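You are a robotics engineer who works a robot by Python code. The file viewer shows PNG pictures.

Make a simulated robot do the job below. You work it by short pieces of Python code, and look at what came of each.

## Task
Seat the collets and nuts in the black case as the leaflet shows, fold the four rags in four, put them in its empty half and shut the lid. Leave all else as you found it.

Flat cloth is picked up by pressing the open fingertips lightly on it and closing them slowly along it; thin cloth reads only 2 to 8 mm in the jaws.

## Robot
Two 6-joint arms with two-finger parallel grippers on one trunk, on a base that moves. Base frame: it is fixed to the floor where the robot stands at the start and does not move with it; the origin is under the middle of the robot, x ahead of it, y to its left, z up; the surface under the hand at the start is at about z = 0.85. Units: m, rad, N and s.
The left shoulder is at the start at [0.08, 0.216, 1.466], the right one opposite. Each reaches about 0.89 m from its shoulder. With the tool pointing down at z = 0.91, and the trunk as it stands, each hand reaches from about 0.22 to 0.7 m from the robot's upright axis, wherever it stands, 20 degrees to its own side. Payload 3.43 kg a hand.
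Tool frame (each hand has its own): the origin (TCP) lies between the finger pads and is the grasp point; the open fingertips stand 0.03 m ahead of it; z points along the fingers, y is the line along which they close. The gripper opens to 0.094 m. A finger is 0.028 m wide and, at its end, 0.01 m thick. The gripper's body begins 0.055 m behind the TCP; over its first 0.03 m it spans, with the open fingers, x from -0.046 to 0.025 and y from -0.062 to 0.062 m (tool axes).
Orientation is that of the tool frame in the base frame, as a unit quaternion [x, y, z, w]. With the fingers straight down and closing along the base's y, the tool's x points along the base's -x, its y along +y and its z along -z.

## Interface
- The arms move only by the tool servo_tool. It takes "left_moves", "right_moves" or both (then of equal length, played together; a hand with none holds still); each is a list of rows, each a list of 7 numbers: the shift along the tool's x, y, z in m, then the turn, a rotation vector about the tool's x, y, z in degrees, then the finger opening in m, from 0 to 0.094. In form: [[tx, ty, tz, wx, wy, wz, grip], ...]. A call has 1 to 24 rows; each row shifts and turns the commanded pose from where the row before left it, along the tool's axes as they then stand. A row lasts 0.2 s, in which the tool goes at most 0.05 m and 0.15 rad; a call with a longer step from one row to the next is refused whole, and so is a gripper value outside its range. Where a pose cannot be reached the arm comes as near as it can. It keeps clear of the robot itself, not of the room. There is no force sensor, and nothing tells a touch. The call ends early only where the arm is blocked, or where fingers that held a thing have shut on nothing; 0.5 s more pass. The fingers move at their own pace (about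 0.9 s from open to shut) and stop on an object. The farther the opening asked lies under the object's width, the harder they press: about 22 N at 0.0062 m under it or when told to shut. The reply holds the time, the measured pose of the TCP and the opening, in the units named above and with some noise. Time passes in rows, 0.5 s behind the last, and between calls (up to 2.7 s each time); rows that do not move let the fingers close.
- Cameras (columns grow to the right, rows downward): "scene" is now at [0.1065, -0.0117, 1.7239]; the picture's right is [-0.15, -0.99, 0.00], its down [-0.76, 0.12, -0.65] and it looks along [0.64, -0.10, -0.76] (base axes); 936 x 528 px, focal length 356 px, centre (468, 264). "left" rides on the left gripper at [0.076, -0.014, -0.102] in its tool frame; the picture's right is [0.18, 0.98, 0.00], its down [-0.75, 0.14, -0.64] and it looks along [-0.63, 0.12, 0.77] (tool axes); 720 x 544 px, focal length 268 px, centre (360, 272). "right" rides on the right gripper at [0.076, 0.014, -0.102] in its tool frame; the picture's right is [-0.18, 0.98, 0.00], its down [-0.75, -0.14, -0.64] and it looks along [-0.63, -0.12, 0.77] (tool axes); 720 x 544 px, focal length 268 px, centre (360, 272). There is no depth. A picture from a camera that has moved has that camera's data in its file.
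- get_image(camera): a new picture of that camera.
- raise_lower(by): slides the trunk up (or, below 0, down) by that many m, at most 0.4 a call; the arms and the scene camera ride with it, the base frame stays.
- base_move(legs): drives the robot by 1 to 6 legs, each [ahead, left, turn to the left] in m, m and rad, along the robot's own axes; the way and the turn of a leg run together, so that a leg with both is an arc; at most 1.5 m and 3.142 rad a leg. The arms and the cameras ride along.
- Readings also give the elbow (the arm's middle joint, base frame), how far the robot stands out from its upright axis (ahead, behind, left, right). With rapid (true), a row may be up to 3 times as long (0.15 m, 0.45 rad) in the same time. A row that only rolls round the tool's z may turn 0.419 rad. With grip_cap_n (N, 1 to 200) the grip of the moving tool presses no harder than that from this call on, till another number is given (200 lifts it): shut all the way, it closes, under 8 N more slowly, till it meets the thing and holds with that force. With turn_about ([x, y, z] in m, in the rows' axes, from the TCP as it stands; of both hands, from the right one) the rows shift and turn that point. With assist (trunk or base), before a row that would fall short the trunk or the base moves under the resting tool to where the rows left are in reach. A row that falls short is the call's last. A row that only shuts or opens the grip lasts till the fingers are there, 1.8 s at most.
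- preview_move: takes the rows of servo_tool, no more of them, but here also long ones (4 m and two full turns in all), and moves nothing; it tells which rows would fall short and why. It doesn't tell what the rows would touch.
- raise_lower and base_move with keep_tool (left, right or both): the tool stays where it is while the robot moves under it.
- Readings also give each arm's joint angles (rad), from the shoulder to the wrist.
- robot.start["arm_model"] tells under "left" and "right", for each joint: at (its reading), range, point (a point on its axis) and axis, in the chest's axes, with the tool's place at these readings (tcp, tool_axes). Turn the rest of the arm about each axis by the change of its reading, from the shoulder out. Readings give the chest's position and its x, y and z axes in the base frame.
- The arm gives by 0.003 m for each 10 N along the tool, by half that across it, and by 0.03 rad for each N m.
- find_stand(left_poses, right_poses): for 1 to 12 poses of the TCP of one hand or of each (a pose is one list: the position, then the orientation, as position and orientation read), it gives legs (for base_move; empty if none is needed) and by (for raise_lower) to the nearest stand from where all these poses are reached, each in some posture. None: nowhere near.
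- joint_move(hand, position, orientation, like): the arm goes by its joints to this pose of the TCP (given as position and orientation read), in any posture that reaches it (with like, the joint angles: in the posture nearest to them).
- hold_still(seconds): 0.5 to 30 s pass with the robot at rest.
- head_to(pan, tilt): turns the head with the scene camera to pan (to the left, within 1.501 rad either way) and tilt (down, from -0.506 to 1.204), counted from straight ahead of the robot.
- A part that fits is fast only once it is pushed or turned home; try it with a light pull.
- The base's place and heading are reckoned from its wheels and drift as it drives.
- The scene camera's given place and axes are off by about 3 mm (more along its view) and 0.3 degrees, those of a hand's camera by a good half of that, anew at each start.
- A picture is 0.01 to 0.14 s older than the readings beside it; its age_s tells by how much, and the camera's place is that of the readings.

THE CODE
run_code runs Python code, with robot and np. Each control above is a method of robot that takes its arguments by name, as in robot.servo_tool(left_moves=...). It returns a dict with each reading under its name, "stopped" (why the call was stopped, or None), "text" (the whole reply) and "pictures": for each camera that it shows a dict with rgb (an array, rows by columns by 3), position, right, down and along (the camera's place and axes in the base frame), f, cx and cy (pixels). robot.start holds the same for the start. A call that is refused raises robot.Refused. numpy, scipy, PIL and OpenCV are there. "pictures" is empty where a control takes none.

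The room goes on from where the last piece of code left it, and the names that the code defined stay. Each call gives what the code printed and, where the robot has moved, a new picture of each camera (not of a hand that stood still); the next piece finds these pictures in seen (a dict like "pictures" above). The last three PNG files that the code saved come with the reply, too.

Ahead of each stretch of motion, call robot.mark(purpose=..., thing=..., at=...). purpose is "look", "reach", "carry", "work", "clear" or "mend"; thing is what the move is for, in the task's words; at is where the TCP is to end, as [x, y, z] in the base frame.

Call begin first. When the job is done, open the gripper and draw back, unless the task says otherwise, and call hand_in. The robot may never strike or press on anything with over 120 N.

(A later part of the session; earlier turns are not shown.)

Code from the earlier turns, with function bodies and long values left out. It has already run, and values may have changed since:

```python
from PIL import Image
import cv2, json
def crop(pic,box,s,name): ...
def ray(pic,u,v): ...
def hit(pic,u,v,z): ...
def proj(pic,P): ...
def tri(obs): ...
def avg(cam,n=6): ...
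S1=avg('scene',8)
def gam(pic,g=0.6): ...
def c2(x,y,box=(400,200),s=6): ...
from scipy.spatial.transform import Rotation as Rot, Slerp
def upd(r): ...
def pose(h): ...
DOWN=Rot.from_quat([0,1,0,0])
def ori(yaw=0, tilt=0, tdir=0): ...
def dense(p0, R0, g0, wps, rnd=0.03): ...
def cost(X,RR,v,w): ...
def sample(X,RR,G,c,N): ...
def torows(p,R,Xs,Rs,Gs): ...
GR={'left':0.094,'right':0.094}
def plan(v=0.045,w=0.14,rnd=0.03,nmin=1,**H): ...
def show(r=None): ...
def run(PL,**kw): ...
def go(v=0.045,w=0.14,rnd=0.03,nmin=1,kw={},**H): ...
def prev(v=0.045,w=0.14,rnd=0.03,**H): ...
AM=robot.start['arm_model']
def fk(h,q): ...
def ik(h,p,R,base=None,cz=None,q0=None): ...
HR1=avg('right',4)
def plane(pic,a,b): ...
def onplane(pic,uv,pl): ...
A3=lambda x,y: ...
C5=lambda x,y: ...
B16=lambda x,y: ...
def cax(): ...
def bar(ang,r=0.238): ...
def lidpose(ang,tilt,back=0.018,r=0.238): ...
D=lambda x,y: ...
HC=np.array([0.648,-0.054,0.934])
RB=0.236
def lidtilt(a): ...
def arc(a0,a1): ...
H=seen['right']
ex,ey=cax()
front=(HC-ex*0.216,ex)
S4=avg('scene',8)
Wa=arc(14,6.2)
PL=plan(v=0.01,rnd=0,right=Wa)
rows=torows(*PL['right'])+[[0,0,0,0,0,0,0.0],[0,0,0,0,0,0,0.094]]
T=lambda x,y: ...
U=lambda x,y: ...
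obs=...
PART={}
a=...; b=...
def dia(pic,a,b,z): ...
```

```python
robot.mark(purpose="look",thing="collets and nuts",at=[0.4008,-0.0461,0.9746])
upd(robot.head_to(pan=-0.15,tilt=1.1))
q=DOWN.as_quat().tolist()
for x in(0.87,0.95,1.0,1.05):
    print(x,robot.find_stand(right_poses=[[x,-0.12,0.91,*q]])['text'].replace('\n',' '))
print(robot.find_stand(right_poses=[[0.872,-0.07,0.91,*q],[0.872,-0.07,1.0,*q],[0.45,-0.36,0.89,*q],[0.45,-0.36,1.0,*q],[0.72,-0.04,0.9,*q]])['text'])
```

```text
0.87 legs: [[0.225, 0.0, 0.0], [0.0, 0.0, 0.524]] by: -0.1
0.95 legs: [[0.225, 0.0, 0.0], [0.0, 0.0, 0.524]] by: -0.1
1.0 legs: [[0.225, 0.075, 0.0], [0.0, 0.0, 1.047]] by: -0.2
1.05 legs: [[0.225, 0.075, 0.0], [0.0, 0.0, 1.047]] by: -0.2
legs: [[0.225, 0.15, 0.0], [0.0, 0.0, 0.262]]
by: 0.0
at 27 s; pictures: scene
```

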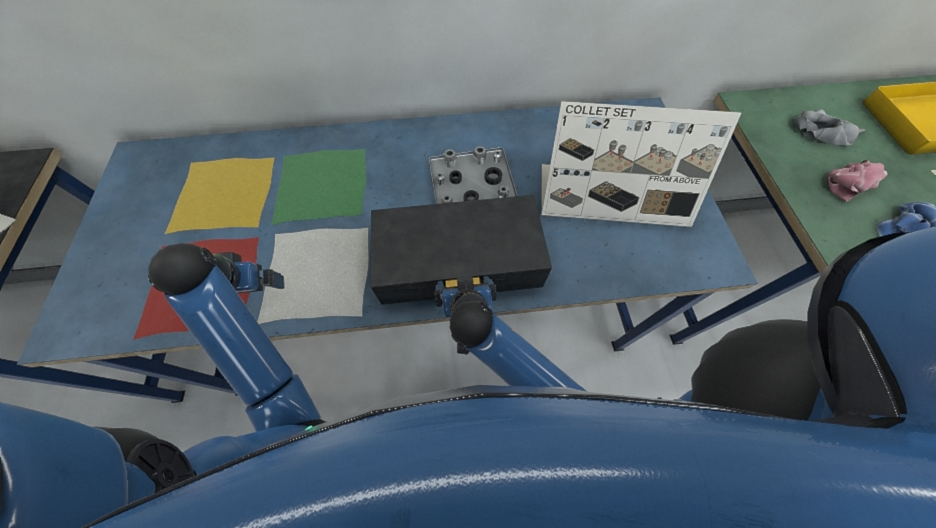

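```python
def marg(h,q):
    rg=np.array(AM[h]['range']);m=np.minimum(q-rg[:,0],rg[:,1]-q);m[2]=9;m[3]=min(m[3],q[3]-0.35);return m.min()
tests={'tray':[([0.872,-0.074,0.915],90),([0.861,-0.219,0.905],90),([0.872,-0.074,1.0],90),([0.72,-0.116,0.895],90),([0.72,-0.12,1.06],90)],
 'stage':[([x,y,z],yw) for x,y in[(0.44,-0.35),(0.44,-0.51),(0.55,-0.35)] for z,yw in[(0.89,90),(0.98,0)]]+[([0.52,-0.3,1.06],0)],
 'holes':[([0.478,-0.012,0.97],0),([0.478,-0.012,1.03],0),([0.48,0.12,1.03],0),([0.61,0.115,1.04],0)]}
for bx,by,hd in[(0.2,0.0,0),(0.2,0.08,0),(0.2,0.15,0),(0.17,0.08,0),(0.22,0.15,0.26),(0.15,0.05,0.3),(0.12,0.05,0.5),(0.2,0.1,-0.2)]:
  for cz in(1.505,1.465,1.42):
    out=[]
    for k,L in tests.items():
        ms=[]
        for P,yw in L:
            q,e,pts=ik('right',P,ori(yw),base=(bx,by,hd),cz=cz,q0=[0,.4,0,1.4,0,-1.8,-np.radians(yw)]);ms.append(marg('right',q) if e<1e-3 else -e)
        out.append((k,np.round(ms,2).tolist()))
    print(bx,by,hd,cz,out)
```

```text
0.2 0.0 0 1.505 [('tray', [-0.03, -0.01, 0.11, 0.54, 0.02]), ('stage', [0.51, 0.23, 0.36, 0.18, 0.47, 0.18, -0.01]), ('holes', [0.22, 0.02, 0.05, 0.1])]
0.2 0.0 0 1.465 [('tray', [-0.01, 0.05, 0.37, 0.4, -0.02]), ('stage', [0.39, 0.1, 0.34, 0.06, 0.34, 0.05, -0.03]), ('holes', [0.09, -0.02, -0.01, -0.0])]
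0.2 0.0 0 1.42 [('tray', [0.11, 0.41, 0.3, 0.26, -0.04]), ('stage', [0.25, -0.01, 0.2, -0.02, 0.2, -0.02, -0.06]), ('holes', [-0.01, -0.04, -0.04, -0.03])]
0.2 0.08 0 1.505 [('tray', [-0.02, -0.02, 0.32, 0.52, 0.01]), ('stage', [0.47, 0.19, 0.26, 0.22, 0.47, 0.19, -0.01]), ('holes', [0.25, 0.05, 0.02, 0.04])]
0.2 0.08 0 1.465 [('tray', [-0.0, -0.0, 0.39, 0.39, -0.02]), ('stage', [0.35, 0.06, 0.26, 0.1, 0.34, 0.06, -0.03]), ('holes', [0.11, -0.01, -0.02, -0.02])]
0.2 0.08 0 1.42 [('tray', [0.32, 0.35, 0.25, 0.25, -0.05]), ('stage', [0.21, -0.01, 0.23, -0.01, 0.2, -0.01, -0.06]), ('holes', [-0.01, -0.04, -0.04, -0.04])]
0.2 0.15 0 1.505 [('tray', [-0.02, -0.03, 0.35, 0.52, 0.01]), ('stage', [0.37, 0.18, 0.21, 0.29, 0.49, 0.21, -0.01]), ('holes', [0.27, 0.07, 0.03, 0.01])]
0.2 0.15 0 1.465 [('tray', [-0.0, -0.01, 0.38, 0.39, -0.02]), ('stage', [0.34, 0.06, 0.21, 0.17, 0.36, 0.08, -0.03]), ('holes', [0.14, -0.01, -0.02, -0.02])]
0.2 0.15 0 1.42 [('tray', [0.35, 0.16, 0.24, 0.25, -0.05]), ('stage', [0.2, -0.02, 0.21, 0.04, 0.22, -0.01, -0.06]), ('holes', [-0.0, -0.03, -0.04, -0.05])]
0.17 0.08 0 1.505 [('tray', [-0.04, -0.04, -0.01, 0.57, 0.05]), ('stage', [0.47, 0.19, 0.33, 0.23, 0.48, 0.19, -0.01]), ('holes', [0.23, 0.03, 0.03, 0.07])]
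0.17 0.08 0 1.465 [('tray', [-0.02, -0.02, 0.15, 0.43, -0.01]), ('stage', [0.34, 0.06, 0.33, 0.11, 0.35, 0.07, -0.03]), ('holes', [0.1, -0.02, -0.02, -0.01])]
0.17 0.08 0 1.42 [('tray', [-0.01, -0.0, 0.38, 0.29, -0.04]), ('stage', [0.2, -0.02, 0.24, -0.01, 0.21, -0.01, -0.06]), ('holes', [-0.01, -0.04, -0.04, -0.04])]
0.22 0.15 0.26 1.505 [('tray', [0.52, 0.29, 0.31, 0.46, -0.01]), ('stage', [0.13, 0.18, 0.04, 0.22, 0.42, 0.19, -0.01]), ('holes', [0.29, 0.1, 0.07, -0.0])]
0.22 0.15 0.26 1.465 [('tray', [0.46, 0.54, 0.19, 0.34, -0.03]), ('stage', [0.13, 0.06, 0.04, 0.18, 0.35, 0.07, -0.03]), ('holes', [0.16, -0.0, -0.01, -0.02])]
0.22 0.15 0.26 1.42 [('tray', [0.31, 0.38, 0.06, 0.2, -0.06]), ('stage', [0.13, -0.02, 0.04, 0.05, 0.21, -0.01, -0.06]), ('holes', [0.03, -0.04, -0.03, -0.05])]
0.15 0.05 0.3 1.505 [('tray', [-0.01, -0.01, 0.43, 0.51, 0.0]), ('stage', [0.46, 0.19, 0.24, 0.22, 0.47, 0.18, -0.01]), ('holes', [0.25, 0.05, 0.02, 0.03])]
0.15 0.05 0.3 1.465 [('tray', [0.1, 0.13, 0.35, 0.38, -0.02]), ('stage', [0.35, 0.06, 0.24, 0.09, 0.34, 0.06, -0.03]), ('holes', [0.12, -0.01, -0.02, -0.02])]
0.15 0.05 0.3 1.42 [('tray', [0.43, 0.45, 0.22, 0.24, -0.05]), ('stage', [0.21, -0.01, 0.23, -0.01, 0.2, -0.01, -0.06]), ('holes', [-0.0, -0.04, -0.04, -0.04])]
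0.12 0.05 0.5 1.505 [('tray', [-0.01, -0.01, 0.47, 0.51, -0.0]), ('stage', [0.33, 0.19, 0.14, 0.14, 0.47, 0.19, -0.01]), ('holes', [0.27, 0.07, 0.02, 0.02])]
0.12 0.05 0.5 1.465 [('tray', [0.2, 0.09, 0.34, 0.37, -0.02]), ('stage', [0.33, 0.06, 0.14, 0.12, 0.35, 0.06, -0.03]), ('holes', [0.14, -0.01, -0.02, -0.02])]
0.12 0.05 0.5 1.42 [('tray', [0.47, 0.43, 0.2, 0.23, -0.05]), ('stage', [0.2, -0.02, 0.14, -0.0, 0.2, -0.01, -0.06]), ('holes', [-0.0, -0.03, -0.04, -0.04])]
0.2 0.1 -0.2 1.505 [('tray', [-0.05, -0.05, -0.02, 0.6, 0.07]), ('stage', [0.47, 0.18, 0.35, 0.24, 0.49, 0.2, -0.01]), ('holes', [0.22, 0.03, 0.03, 0.07])]
0.2 0.1 -0.2 1.465 [('tray', [-0.03, -0.03, -0.0, 0.45, -0.01]), ('stage', [0.34, 0.05, 0.35, 0.12, 0.36, 0.08, -0.03]), ('holes', [0.09, -0.02, -0.02, -0.01])]
0.2 0.1 -0.2 1.42 [('tray', [-0.02, -0.02, 0.21, 0.31, -0.03]), ('stage', [0.2, -0.02, 0.26, -0.0, 0.22, -0.01, -0.06]), ('holes', [-0.01, -0.04, -0.04, -0.03])]
at 27 s; pictures: none, as the robot has not moved
```

```python
def oy(yaw,tilt): return ori(yaw,tilt,yaw)
tests={'tray':[('right',[0.868,-0.074,0.918],oy(0,20)),('right',[0.865,-0.165,0.918],oy(35,20)),('right',[0.858,-0.219,0.905],oy(0,20)),('right',[0.80,-0.034,0.905],oy(70,0)),('right',[0.808,-0.08,0.89],oy(0,5)),('right',[0.72,-0.116,0.895],oy(0,0)),('right',[0.72,-0.12,1.06],oy(0,10))],
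 'stage':[('right',[x,y,z],oy(-20,t)) for x,y in[(0.44,-0.35),(0.44,-0.51),(0.55,-0.35)] for z,t in[(0.89,20),(0.98,0)]]+[('right',[0.52,-0.3,1.06],oy(0,12))],
 'holes':[('right',P,oy(0,15)) for P in([0.478,-0.012,0.97],[0.478,-0.012,1.05],[0.48,0.12,1.05],[0.61,0.115,1.05])],
 'lidR':[('right',*lidpose(a,lidtilt(a),0.019,RB)) for a in(6,30,50,70,90,111)],
 'lidL':[('left',*lidpose(a,lidtilt(a),0.019,RB)) for a in(6,30,50,70,90,111)]}
for bx,by,hd in[(0.21,0.08,0),(0.19,0.05,0),(0.17,0.05,0),(0.19,0.0,0)]:
  for cz in(1.505,1.465):
    print(bx,by,hd,cz)
    for k,L in tests.items():
        ms=[]
        for h,P,R in L:
            q,e,pts=ik(h,P,R,base=(bx,by,hd),cz=cz,q0=[0,.4,0,1.4,0,-1.8,0]);ms.append(marg(h,q) if e<1e-3 else -e)
        print('   ',k,np.round(ms,2).tolist())
```

```text
0.21 0.08 0 1.505
    tray [0.54, 0.46, 0.51, 0.47, 0.5, 0.51, 0.15]
    stage [0.71, 0.2, 0.53, 0.21, 0.83, 0.18, 0.11]
    holes [0.39, 0.16, 0.11, 0.19]
    lidR [0.09, 0.11, -0.02, -0.03, 0.05, -0.0]
    lidL [0.24, 0.2, 0.15, 0.12, 0.08, 0.11]
0.21 0.08 0 1.465
    tray [0.72, 0.66, 0.71, 0.49, 0.6, 0.38, 0.03]
    stage [0.58, 0.06, 0.53, 0.09, 0.7, 0.06, -0.0]
    holes [0.27, 0.05, -0.0, 0.07]
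    lidR [0.09, -0.0, -0.04, -0.05, -0.01, -0.02]
    lidL [0.24, 0.11, 0.06, 0.02, -0.0, 0.02]
0.19 0.05 0 1.505
    tray [0.33, 0.3, 0.38, 0.21, 0.29, 0.54, 0.17]
    stage [0.69, 0.2, 0.61, 0.2, 0.84, 0.18, 0.13]
    holes [0.46, 0.21, 0.12, 0.21]
    lidR [0.29, 0.15, 0.0, -0.0, 0.06, 0.01]
    lidL [0.3, 0.24, 0.19, 0.14, 0.09, 0.12]
0.19 0.05 0 1.465
    tray [0.57, 0.54, 0.61, 0.49, 0.55, 0.4, 0.05]
    stage [0.55, 0.07, 0.59, 0.08, 0.7, 0.06, -0.0]
    holes [0.34, 0.06, -0.0, 0.1]
    lidR [0.29, 0.03, -0.03, -0.02, -0.01, -0.02]
    lidL [0.3, 0.15, 0.09, 0.03, -0.0, 0.02]
0.17 0.05 0 1.505
    tray [0.04, -0.13, 0.15, -0.0, -0.13, 0.57, 0.19]
    stage [0.71, 0.19, 0.67, 0.21, 0.84, 0.19, 0.12]
    holes [0.47, 0.2, 0.13, 0.23]
    lidR [0.43, 0.16, 0.02, 0.03, 0.07, 0.04]
    lidL [0.36, 0.28, 0.23, 0.17, 0.11, 0.15]
0.17 0.05 0 1.465
    tray [0.41, 0.38, 0.47, 0.3, 0.39, 0.43, 0.07]
    stage [0.57, 0.06, 0.61, 0.08, 0.72, 0.06, -0.0]
    holes [0.34, 0.06, 0.01, 0.12]
    lidR [0.3, 0.04, -0.02, -0.01, -0.01, -0.01]
    lidL [0.34, 0.19, 0.12, 0.06, 0.01, 0.06]
0.19 0.0 0 1.505
    tray [0.21, 0.31, 0.41, -0.0, 0.16, 0.55, 0.17]
    stage [0.61, 0.23, 0.66, 0.18, 0.78, 0.18, 0.16]
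    holes [0.41, 0.16, 0.12, 0.23]
    lidR [0.3, 0.23, 0.08, 0.07, 0.05, 0.02]
    lidL [0.3, 0.26, 0.21, 0.15, 0.07, 0.08]
0.19 0.0 0 1.465
    tray [0.49, 0.55, 0.63, 0.36, 0.47, 0.41, 0.06]
    stage [0.49, 0.09, 0.61, 0.06, 0.65, 0.05, 0.01]
    holes [0.29, 0.02, 0.0, 0.12]
    lidR [0.3, 0.12, -0.0, 0.0, -0.01, -0.02]
    lidL [0.3, 0.16, 0.1, 0.03, -0.01, -0.0]
at 27 s; pictures: none, as the robot has not moved
```

```python
P,R=pose('right')
robot.mark(purpose="clear",thing="lid tab",at=[0.52,-0.16,1.04])
go(right=[(P+[-0.02,0,0.07],None),([0.52,-0.16,1.04],oy(0,22))],rnd=0.05)
robot.mark(purpose="reach",thing="collets on the tray",at=[0.72,-0.11,1.075])
upd(robot.raise_lower(by=0.035))
r=upd(robot.base_move(legs=[[0.2,0.05,0.0]]));show();print(r['stands out'])
HR3=avg('right',4);S5=avg('scene',6)
crop(gam(HR3,0.8),(180,0,540,300),3.5,'a.png')
```

```text
left [0.6376 0.4295 1.0957] z [ 0.325  0.114 -0.939] y [-0.019  0.993  0.114] w 0.094 q [0.449, 0.014, 0.0, 2.155, 0.038, -1.82, -0.433]
right [ 0.719  -0.1102  1.0757] z [ 0.371 -0.001 -0.929] y [-0.004  1.    -0.003] w 0.094 q [-0.154, 0.101, 0.0, 1.976, -0.058, -1.702, 0.133]
t 32.0 base [0.1986, 0.0498, -0.0] chest [0.1976, 0.049, 1.5005] stopped None
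[0.54, 0.38, 0.44, 0.35]
at 32 s; pictures: scene, right, left, a.png
```

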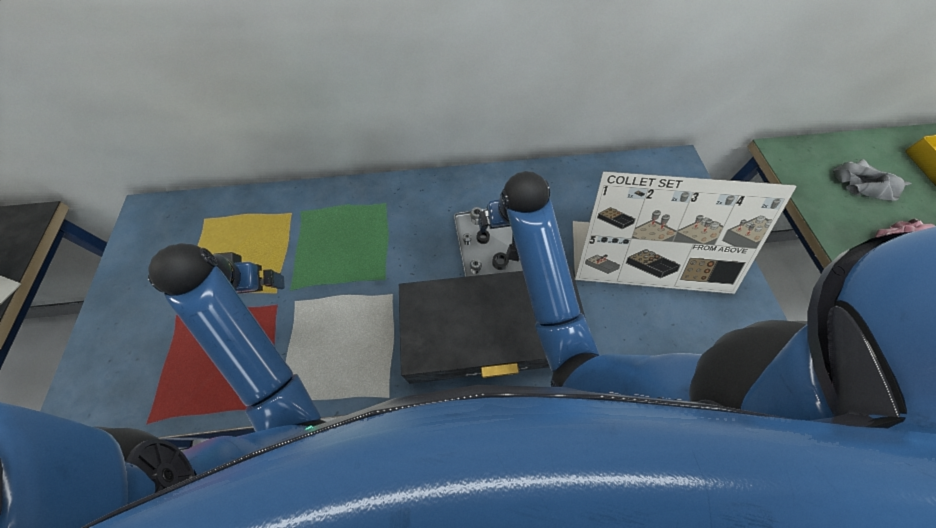

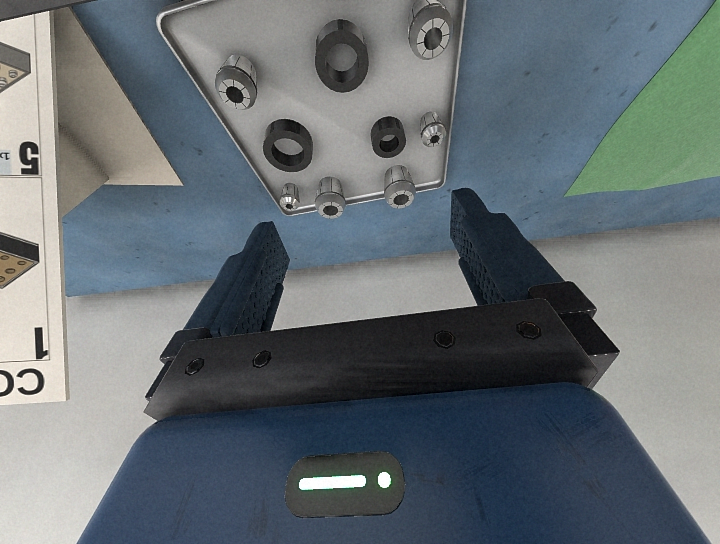

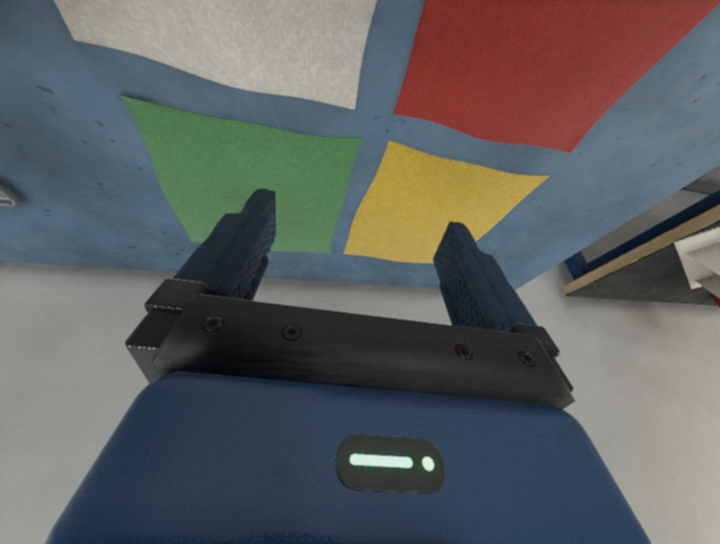

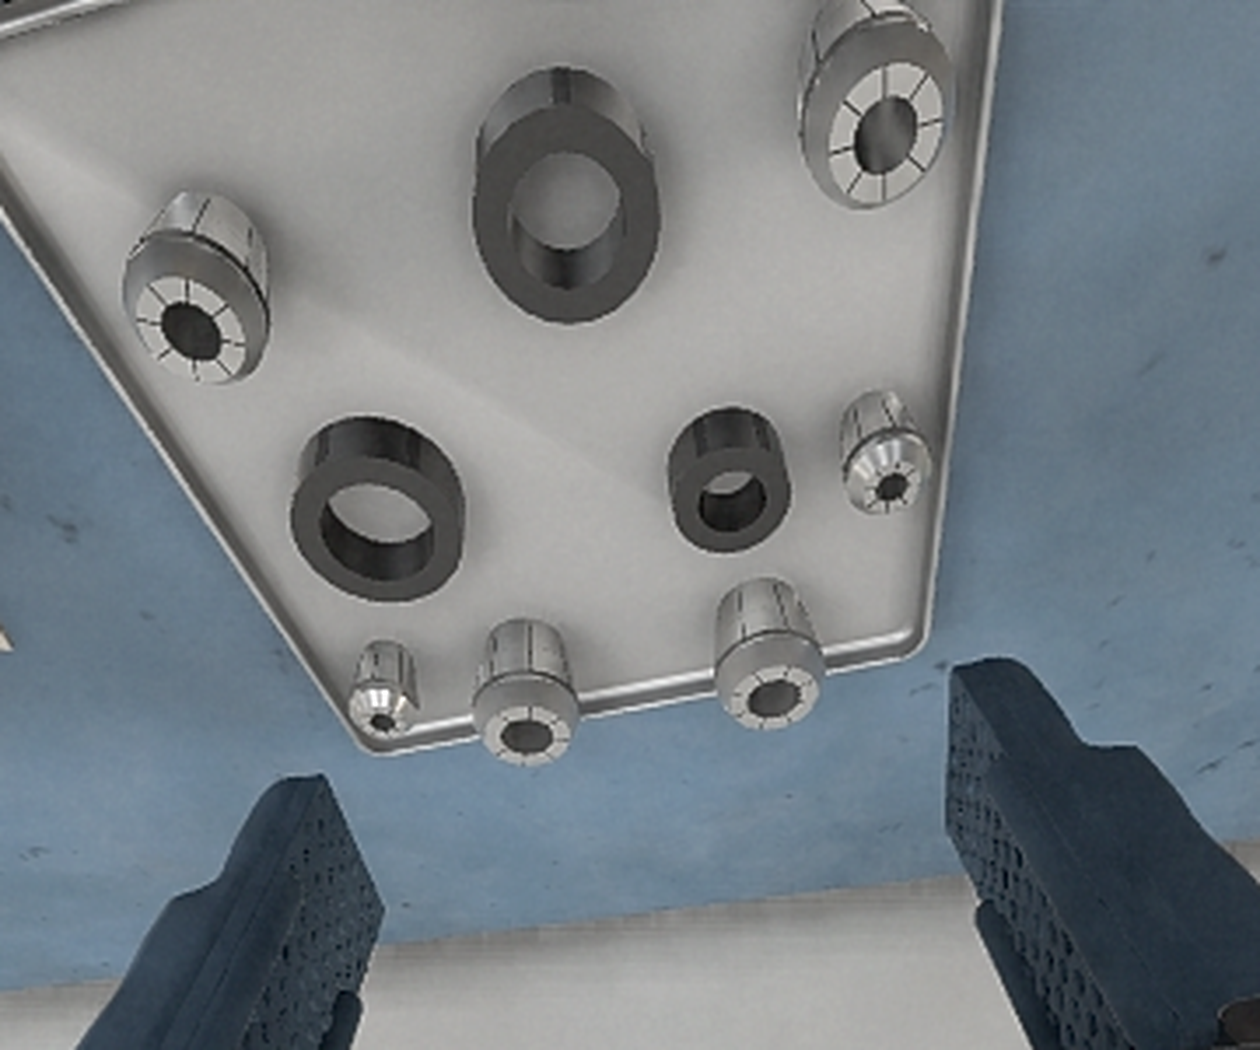

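```python
V=lambda x,y:c2(x,y,(180,0),3.5)
o3=dict(farL=V(774,697),farR=V(527,735),sR=V(381,722),sL=V(891,486),nearL=V(886,134),nearR=V(191,331),nS=V(733,502),nL=V(376,531),nM=V(566,221))
P3={}
for k in o3:
    a,e=tri([(HR3,o3[k]),(HR1,obs[k][1])]);P3[k]=a;print(k,a,e,'| before',PART[k])
print('tray corner',tri([(HR3,V(375,752)),(HR1,U(85,285))]))
crop(gam(HR3,0.8),(195,40,335,180),8,'a.png')
crop(gam(HR3,0.8),(355,90,475,220),9,'b.png')
print(HR3['position'])
```

```text
farL [ 0.8729 -0.0715  0.9023] [array([-0.3, -0.1]), array([-0.2,  0.2])] | before [ 0.8717 -0.0736  0.9073]
farR [ 0.8706 -0.163   0.9026] [array([-0.1, -0. ]), array([-0.1,  0.1])] | before [ 0.8685 -0.165   0.9101]
sR [ 0.8631 -0.2174  0.891 ] [array([0.1, 0. ]), array([ 0.1, -0.1])] | before [ 0.8614 -0.2186  0.8966]
sL [ 0.804  -0.0321  0.8913] [array([0.1, 0.1]), array([ 0. , -0.1])] | before [ 0.8035 -0.0337  0.8939]
nearL [ 0.7155 -0.0395  0.8937] [array([0.8, 0.6]), array([ 0.4, -0.4])] | before [ 0.7155 -0.0429  0.8987]
nearR [ 0.7194 -0.2049  0.8978] [array([-0.4, -0.3]), array([-0.5,  0.4])] | before [ 0.7192 -0.2066  0.903 ]
nS [ 0.8094 -0.0791  0.8764] [array([-0.7, -0.4]), array([-0.5,  0.5])] | before [ 0.8086 -0.0813  0.88  ]
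nL [ 0.7958 -0.1922  0.8756] [array([-0.2, -0.1]), array([-0.3,  0.3])] | before [ 0.7951 -0.1934  0.8827]
nM [ 0.7247 -0.1132  0.8756] [array([-0.3, -0.2]), array([-0.3,  0.2])] | before [ 0.725  -0.1159  0.8833]
tray corner (array([ 0.9035, -0.2393,  0.8668]), [array([-0.4, -0.2]), array([-0.4,  0.5])])
[ 0.6103 -0.0957  1.1424]
at 32 s; pictures: a.png, b.png
```

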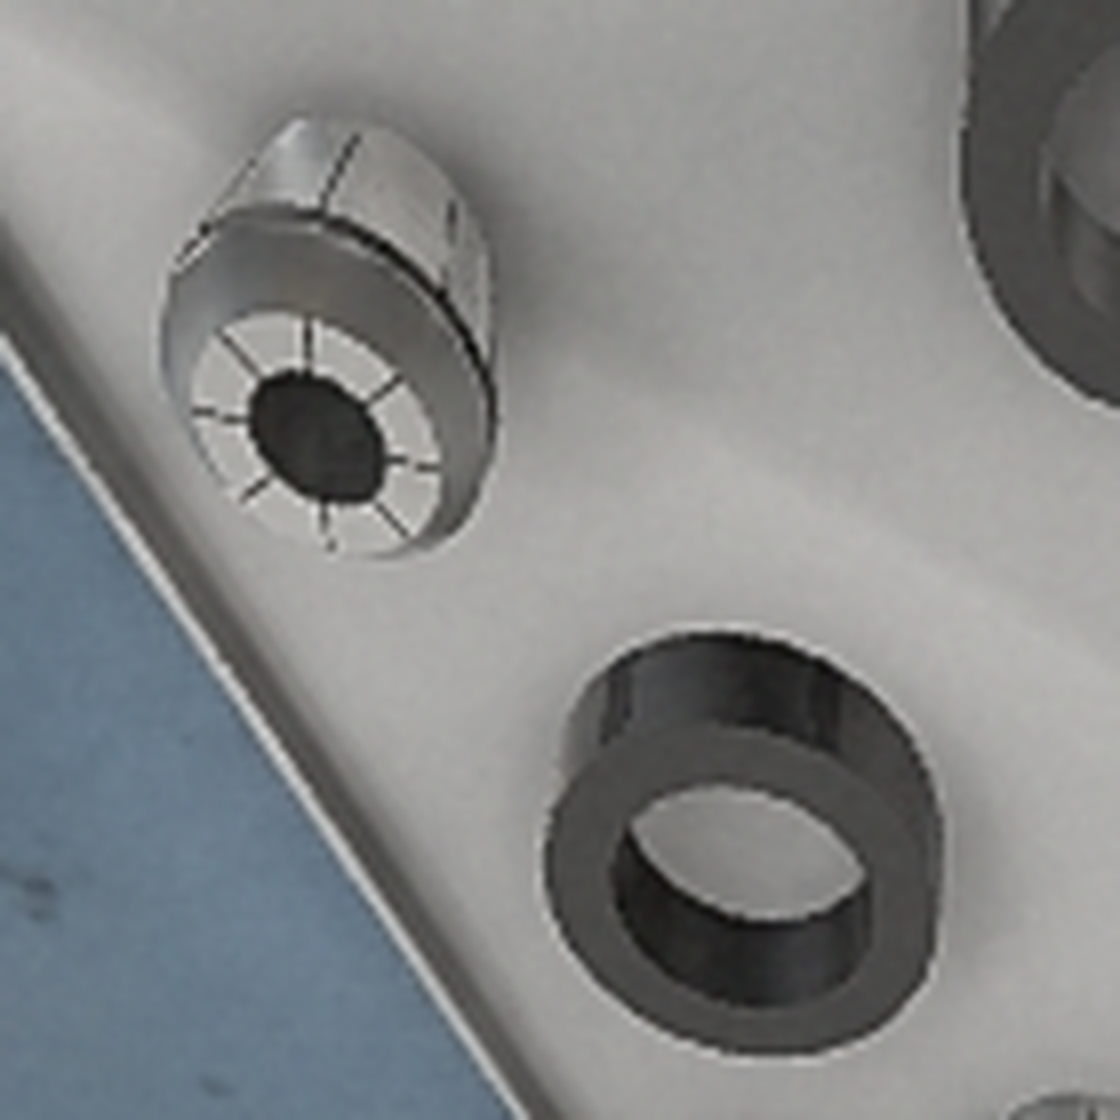

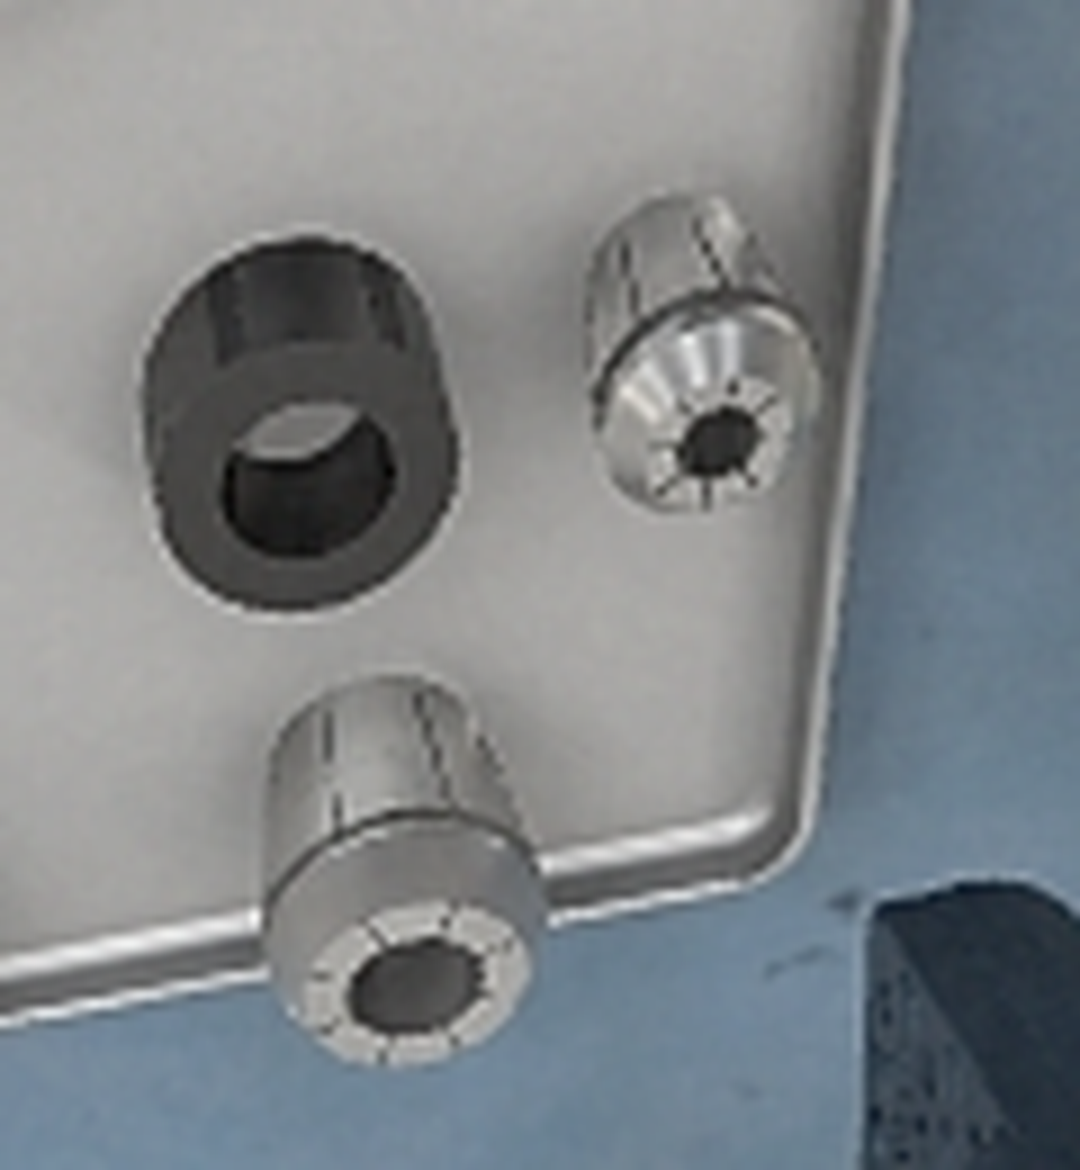

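```python
def circ(c,r,z=None,n=48):
    t=np.linspace(0,2*np.pi,n);c=np.array(c,float)
    return np.stack([c[0]+r*np.cos(t),c[1]+r*np.sin(t),np.full(n,c[2] if z is None else z)],1)
def overlay(pic,curves,box,s,name,g=0.8):
    im=Image.fromarray(gam(pic,g)).crop(box);im=np.array(im.resize((int(im.width*s),int(im.height*s)),Image.LANCZOS))
    for i,C in enumerate(curves):
        uv=(proj(pic,np.atleast_2d(C))-box[:2])*s
        if len(uv)==1: cv2.circle(im,tuple(np.round(uv[0]).astype(int)),3,(255,0,0),-1)
        else: cv2.polylines(im,[np.round(uv*16).astype(np.int32)],False,[(255,0,0),(0,255,0),(0,200,255)][i%3],1,cv2.LINE_AA,4)
    Image.fromarray(im).save(name)
def fitc(pic,uvs,z):
    X=np.array([hit(pic,*uv,z)[:2] for uv in uvs]);A=np.c_[2*X,np.ones(len(X))];s=np.linalg.lstsq(A,(X**2).sum(1),rcond=None)[0]
    return np.array([s[0],s[1],z]),np.sqrt(s[2]+s[0]**2+s[1]**2)
A8=lambda x,y:c2(x,y,(195,40),8);B9=lambda x,y:c2(x,y,(355,90),9)
c,r_=fitc(HR3,[A8(*u) for u in[(544,860),(590,775),(710,724),(860,775),(938,905),(880,1020),(775,1056),(620,990)]],0.876);print('nL outer',c,2*r_)
c_,r2=fitc(HR3,[A8(*u) for u in[(612,870),(650,805),(720,785),(830,825),(874,910),(840,980),(770,1008),(660,965)]],0.876);print('nL inner',c_,2*r2)
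for z in(.85,.853,.856,.859): print(z,np.linalg.norm(hit(HR3,*A8(730,632),z)[:2]-c[:2])-r_, np.linalg.norm(hit(HR3,*A8(765,920),z)[:2]-c_[:2])-r2)
c,r_=fitc(HR3,[B9(*u) for u in[(152,490),(200,395),(325,342),(425,375),(461,460),(410,560),(295,611),(195,575)]],0.876);print('nS',c,2*r_)
cs=[]
for k,uv,zt,rt,rm,dz,rb in[('nearR',A8(318,437),0.896,0.0115,0.0165,0.009,0.0125),('sL',B9(718,441),0.890,0.0075,0.013,0.009,0.0095),('farL',B9(416,986),0.902,0.015,0.0205,0.010,0.016)]:
    c=hit(HR3,*uv,zt);print(k,c);cs+=[circ(c,rt),circ(c,rm,zt-dz),circ(c,rb,0.856)]
overlay(HR3,cs,(195,40,335,180),8,'a.png');overlay(HR3,cs,(355,90,475,220),9,'b.png')
print('green corner',tri([(HR3,(565,195)),(HR1,(426,273.5))]))
```

```text
nL outer [ 0.7971 -0.1912  0.876 ] 0.05259329173515254
nL inner [ 0.7969 -0.1916  0.876 ] 0.035541015450984495
0.85 -0.0037696101517061334 0.005639760912131607
0.853 -0.0019079218565808478 0.0032690913264647598
0.856 -3.650264644299711e-05 0.0009035886569976059
0.859 0.0018427060701259497 -0.0014544996355229552
nS [ 0.8105 -0.0787  0.876 ] 0.037478532952123673
nearR [ 0.7205 -0.2054  0.896 ]
sL [ 0.8051 -0.0316  0.89  ]
farL [ 0.8743 -0.0711  0.902 ]
green corner (array([0.9829, 0.1949, 0.852 ]), [array([0.4, 0.2]), array([ 0.1, -0.2])])
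at 32 s; pictures: a.png, b.png
```

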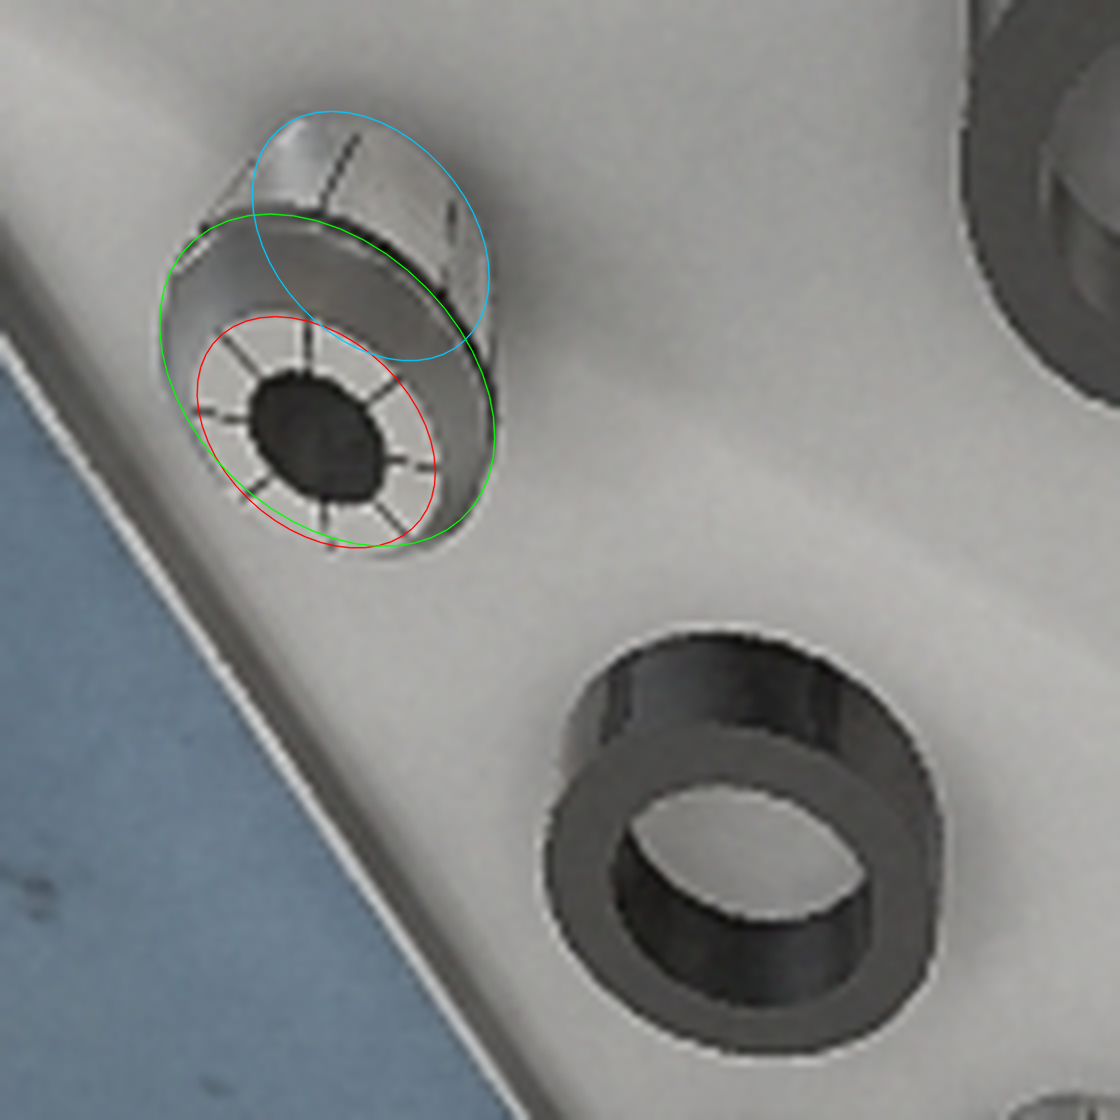

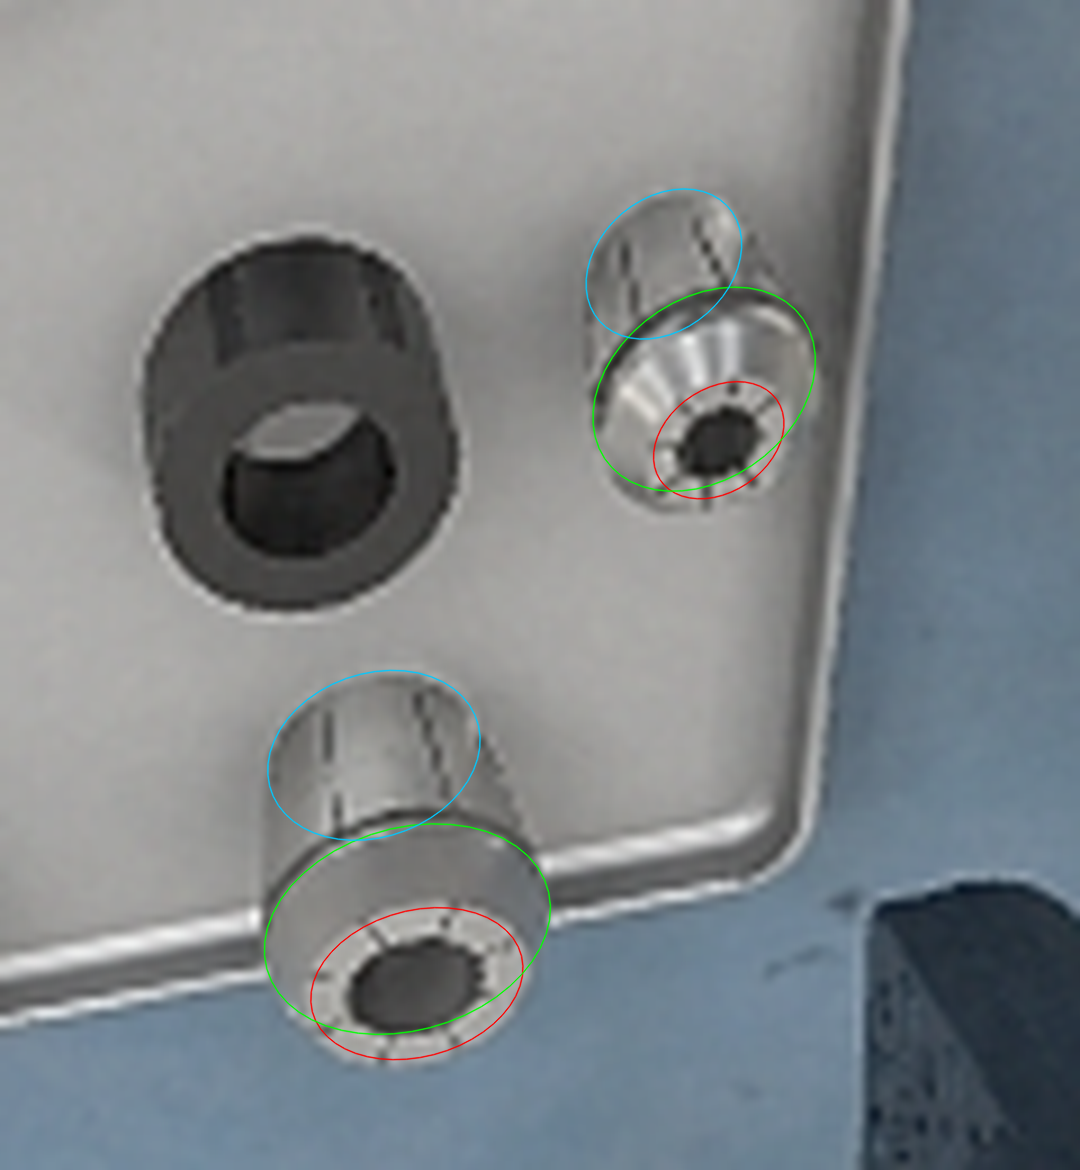

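```python
print('leaf TL',tri([(S1,(604,221)),(S5,(604,172)),(HR3,(67,401))]))
print('leaf TR',tri([(S1,(788,249)),(S5,(796,185))]))
print('leaf BL',hit(S5,577,279,.85),'BR',hit(S5,737,293,.85),hit(S1,578,325,.85),hit(S1,740,358,.85))
print('foot',hit(HR3,183,185,.851),hit(HR3,72,8,.851))
print('edge',hit(S1,600,428,.85),hit(S1,700,432,.85),hit(S1,820,436,.85))
print('tray near',hit(HR3,157,20,.866),hit(HR3,465,0,.866),hit(HR3,444,183,.866),'case back',hit(HR3,90,0,.968),hit(HR3,55,6,.968))
print('lid corners',[hit(S5,*u,.968) for u in[(399,284),(401,374)]])
```

```text
leaf TL (array([ 0.7917, -0.3487,  1.1162]), [array([ 0.2, -0.4]), array([-0.5,  0.1]), array([-1.5, -0.7])])
leaf TR (array([ 0.6893, -0.7567,  1.1184]), [array([ 0.3, -0.2]), array([-0.4,  0.2])])
leaf BL [ 0.649  -0.3187  0.85  ] BR [ 0.5436 -0.7342  0.85  ] [ 0.6467 -0.3138  0.85  ] [ 0.5448 -0.7237  0.85  ]
foot [ 0.8308 -0.3565  0.851 ] [ 0.6589 -0.3096  0.851 ]
edge [ 0.3688 -0.3081  0.85  ] [ 0.3598 -0.5375  0.85  ] [ 0.3509 -0.8096  0.85  ]
tray near [ 0.6736 -0.2452  0.866 ] [ 0.707  -0.0112  0.866 ] [ 0.8956 -0.0077  0.866 ] case back [ 0.6386 -0.2132  0.968 ] [ 0.6374 -0.2302  0.968 ]
lid corners [array([0.6527, 0.1506, 0.968 ]), array([0.4442, 0.1596, 0.968 ])]
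at 32 s; pictures: none, as the robot has not moved
```

```python
CAL={'right':np.array([-0.002,-0.001,0.0]),'left':np.zeros(3),'scene':np.zeros(3)}
def cal(pic,cam):
    q=dict(pic);c=CAL[cam];q['position']=np.array(pic['position'])+c[0]*pic['right']+c[1]*pic['down']+c[2]*pic['along'];return q
KIND=dict(farL='L',farR='L',nearL='M',nearR='M',sL='S',sR='S',nL='NL',nM='NM',nS='NS')
DIA=dict(L=.041,M=.033,S=.026,NL=.0525,NM=.0445,NS=.0375);HT=dict(L=.046,M=.040,S=.034,NL=.02,NM=.02,NS=.02)
FLOOR=0.856
H3=cal(HR3,'right')
POS={k:hit(H3,*o3[k],FLOOR+HT[KIND[k]]) for k in o3}
for k in POS: print(k,POS[k])
def gpose(top,kind,yaw,tilt):
    R=oy(yaw,tilt)
    dz,fw=(0.008,0.024) if kind[0]=='N' else (0.010,0.019)
    return np.array(top)-[0,0,dz]-R.apply([0,0,fw]),R
Pg,Rg=gpose(POS['nearL'],'M',0,0)
robot.mark(purpose="reach",thing="medium collet",at=list(map(float,Pg)))
go(right=[(Pg+[0,0,0.09],oy(0,3),0.06),(Pg+[0,0,0.04],Rg,0.055)],v=0.035);show()
Hx=cal(avg('right',3),'right')
overlay(Hx,[circ(POS['nearL'],0.012),circ(POS['nearL'],0.0165,0.887),circ(POS['nM'],0.022),circ(POS['sL'],0.008),circ(POS['nS'],0.0187)],(180,100,500,330),4,'a.png')
```

```text
farL [ 0.8716 -0.0731  0.902 ]
farR [ 0.8694 -0.1646  0.902 ]
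sR [ 0.8621 -0.2193  0.89  ]
sL [ 0.8033 -0.034   0.89  ]
nearL [ 0.7128 -0.0428  0.896 ]
nearR [ 0.7192 -0.2069  0.896 ]
nS [ 0.8088 -0.0803  0.876 ]
nL [ 0.7942 -0.1933  0.876 ]
nM [ 0.7235 -0.1147  0.876 ]
left [0.6397 0.4301 1.0947] z [ 0.323  0.116 -0.939] y [-0.021  0.993  0.116] w 0.094 q [0.449, 0.014, 0.0, 2.155, 0.038, -1.82, -0.433]
right [ 0.7148 -0.0419  0.9444] z [-0.004 -0.002 -1.   ] y [-0.002  1.    -0.002] w 0.059 q [-0.278, 0.272, 0.0, 1.379, -0.002, -1.655, 0.278]
t 33.5 base [0.1989, 0.0499, -0.0] chest [0.2004, 0.0497, 1.5005] stopped None
at 33 s; pictures: scene, right, a.png
```

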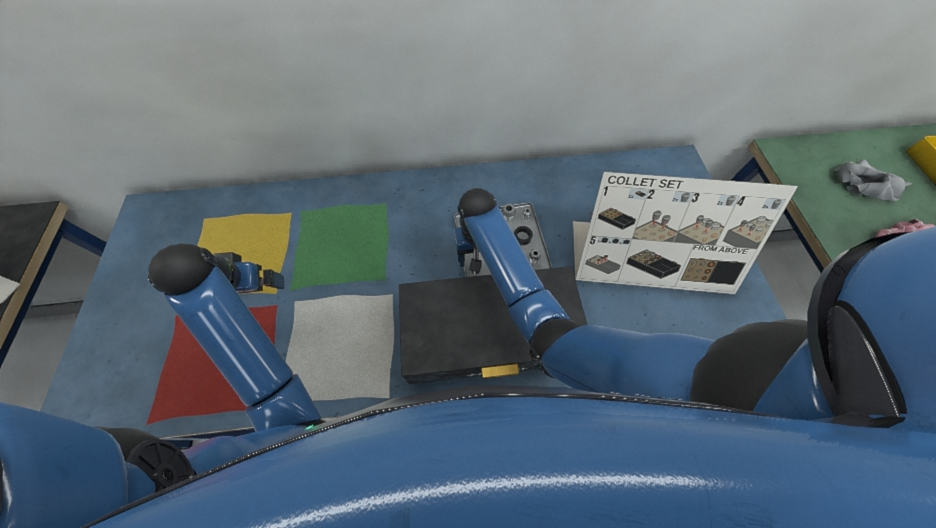

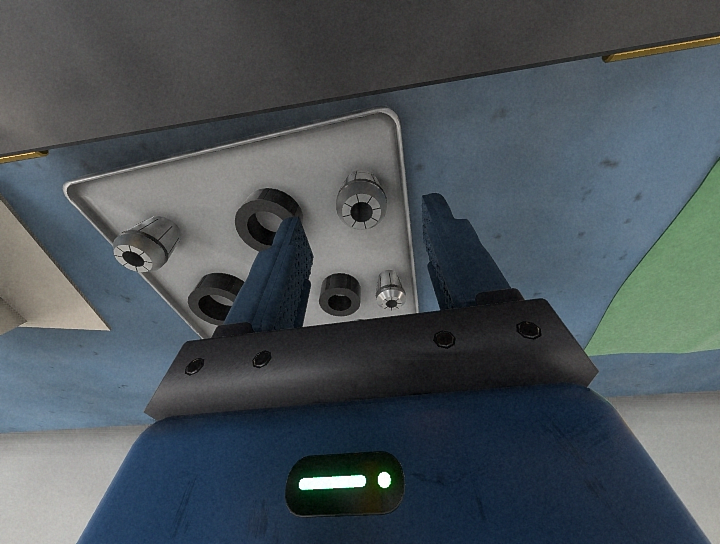

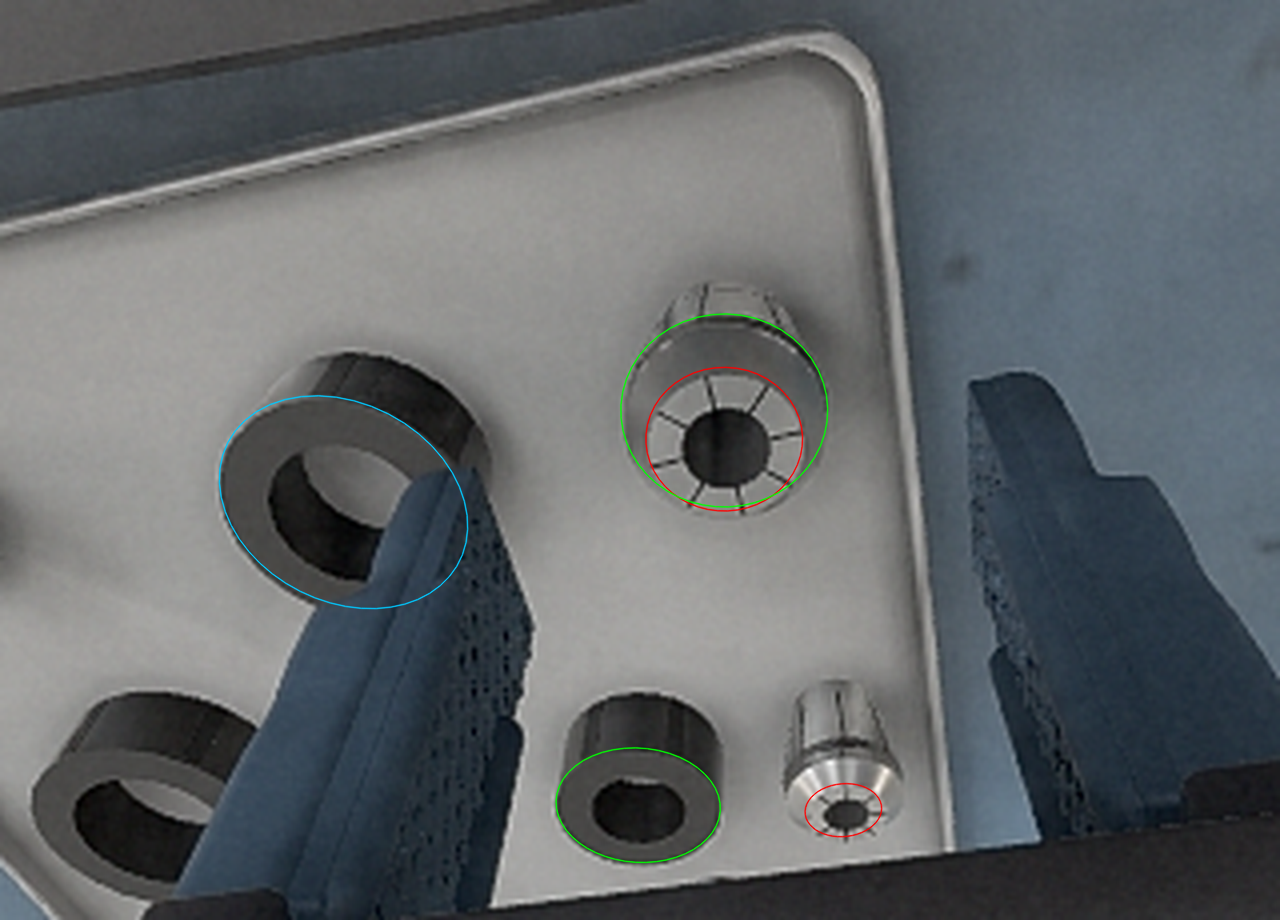

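```python
def plan(v=0.045,w=0.14,rnd=0.03,nmin=1,**H):
    D={};N=nmin
    for h,wps in H.items():
        p,R=pose(h);X,RR,G=dense(p,R,GR[h],wps,rnd)
        # 4th entry of a waypoint: speed (m per row) on arrival there; eased over distance
        s=np.concatenate([[0],np.cumsum(np.linalg.norm(np.diff(X,axis=0),axis=1))]);vv=np.full(len(X),v)
        for i,wp in enumerate(wps):
            if len(wp)>3 and wp[3] is not None: vv=np.minimum(vv,np.sqrt(wp[3]**2+0.022*np.abs(s-s[(i+1)*60])))
        vv=np.minimum(vv,np.sqrt(0.012**2+0.03*s))
        c=cost(X,RR,0.5*(vv[1:]+vv[:-1]),w);D[h]=(p,R,X,RR,G,c);N=max(N,int(np.ceil(c[-1])))
    return {h:(d[0],d[1],*sample(*d[2:],N)) for h,d in D.items()}
def gog(end,v=0.048,w=0.14,rnd=0.04,kw={},nmin=1,**H):
    # move, then a row that only works the fingers; end: dict hand->opening
    PL=plan(v,w,rnd,nmin,**H)
    for h,d in PL.items():
        p,R,Xs,Rs,Gs=d
        PL[h]=(p,R,np.vstack([Xs,Xs[-1:]]),Rot.concatenate([Rs,Rs[-1:]]),np.append(Gs,end.get(h,Gs[-1])))
    return run(PL,**kw)
POS['nearL']=hit(Hx,*c2(726,447,(180,100),4),0.896);print(POS['nearL'])
Pg,Rg=gpose(POS['nearL'],'M',0,0)
gog({'right':0.0},right=[(Pg,Rg,0.055,0.006)],kw=dict(grip_cap_n=20));show();print(Pg)
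def inhand(h='right',n=2):
    pic=cal(avg(h,n),h);P,R=pose(h);return pic,P,R
Hx,P,R=inhand()
c=P+R.apply([0,0,0.009])
overlay(Hx,[circ(c,0.012),circ(c,0.0165,c[2]-0.009),c],(270,150,470,330),6,'a.png')
```

```text
[ 0.7137 -0.0426  0.896 ]
left [0.6394 0.4303 1.0947] z [ 0.323  0.116 -0.939] y [-0.021  0.993  0.116] w 0.094 q [0.449, 0.014, 0.0, 2.155, 0.038, -1.82, -0.433]
right [ 0.7136 -0.0422  0.9048] z [ 0.002  0.006 -1.   ] y [0.006 1.    0.006] w 0.0322 q [-0.276, 0.278, 0.0, 1.246, 0.003, -1.52, 0.281]
t 36.4 base [0.1989, 0.0499, -0.0] chest [0.2, 0.0499, 1.5005] stopped None
[ 0.7137 -0.0426  0.905 ]
at 36 s; pictures: scene, right, a.png
```

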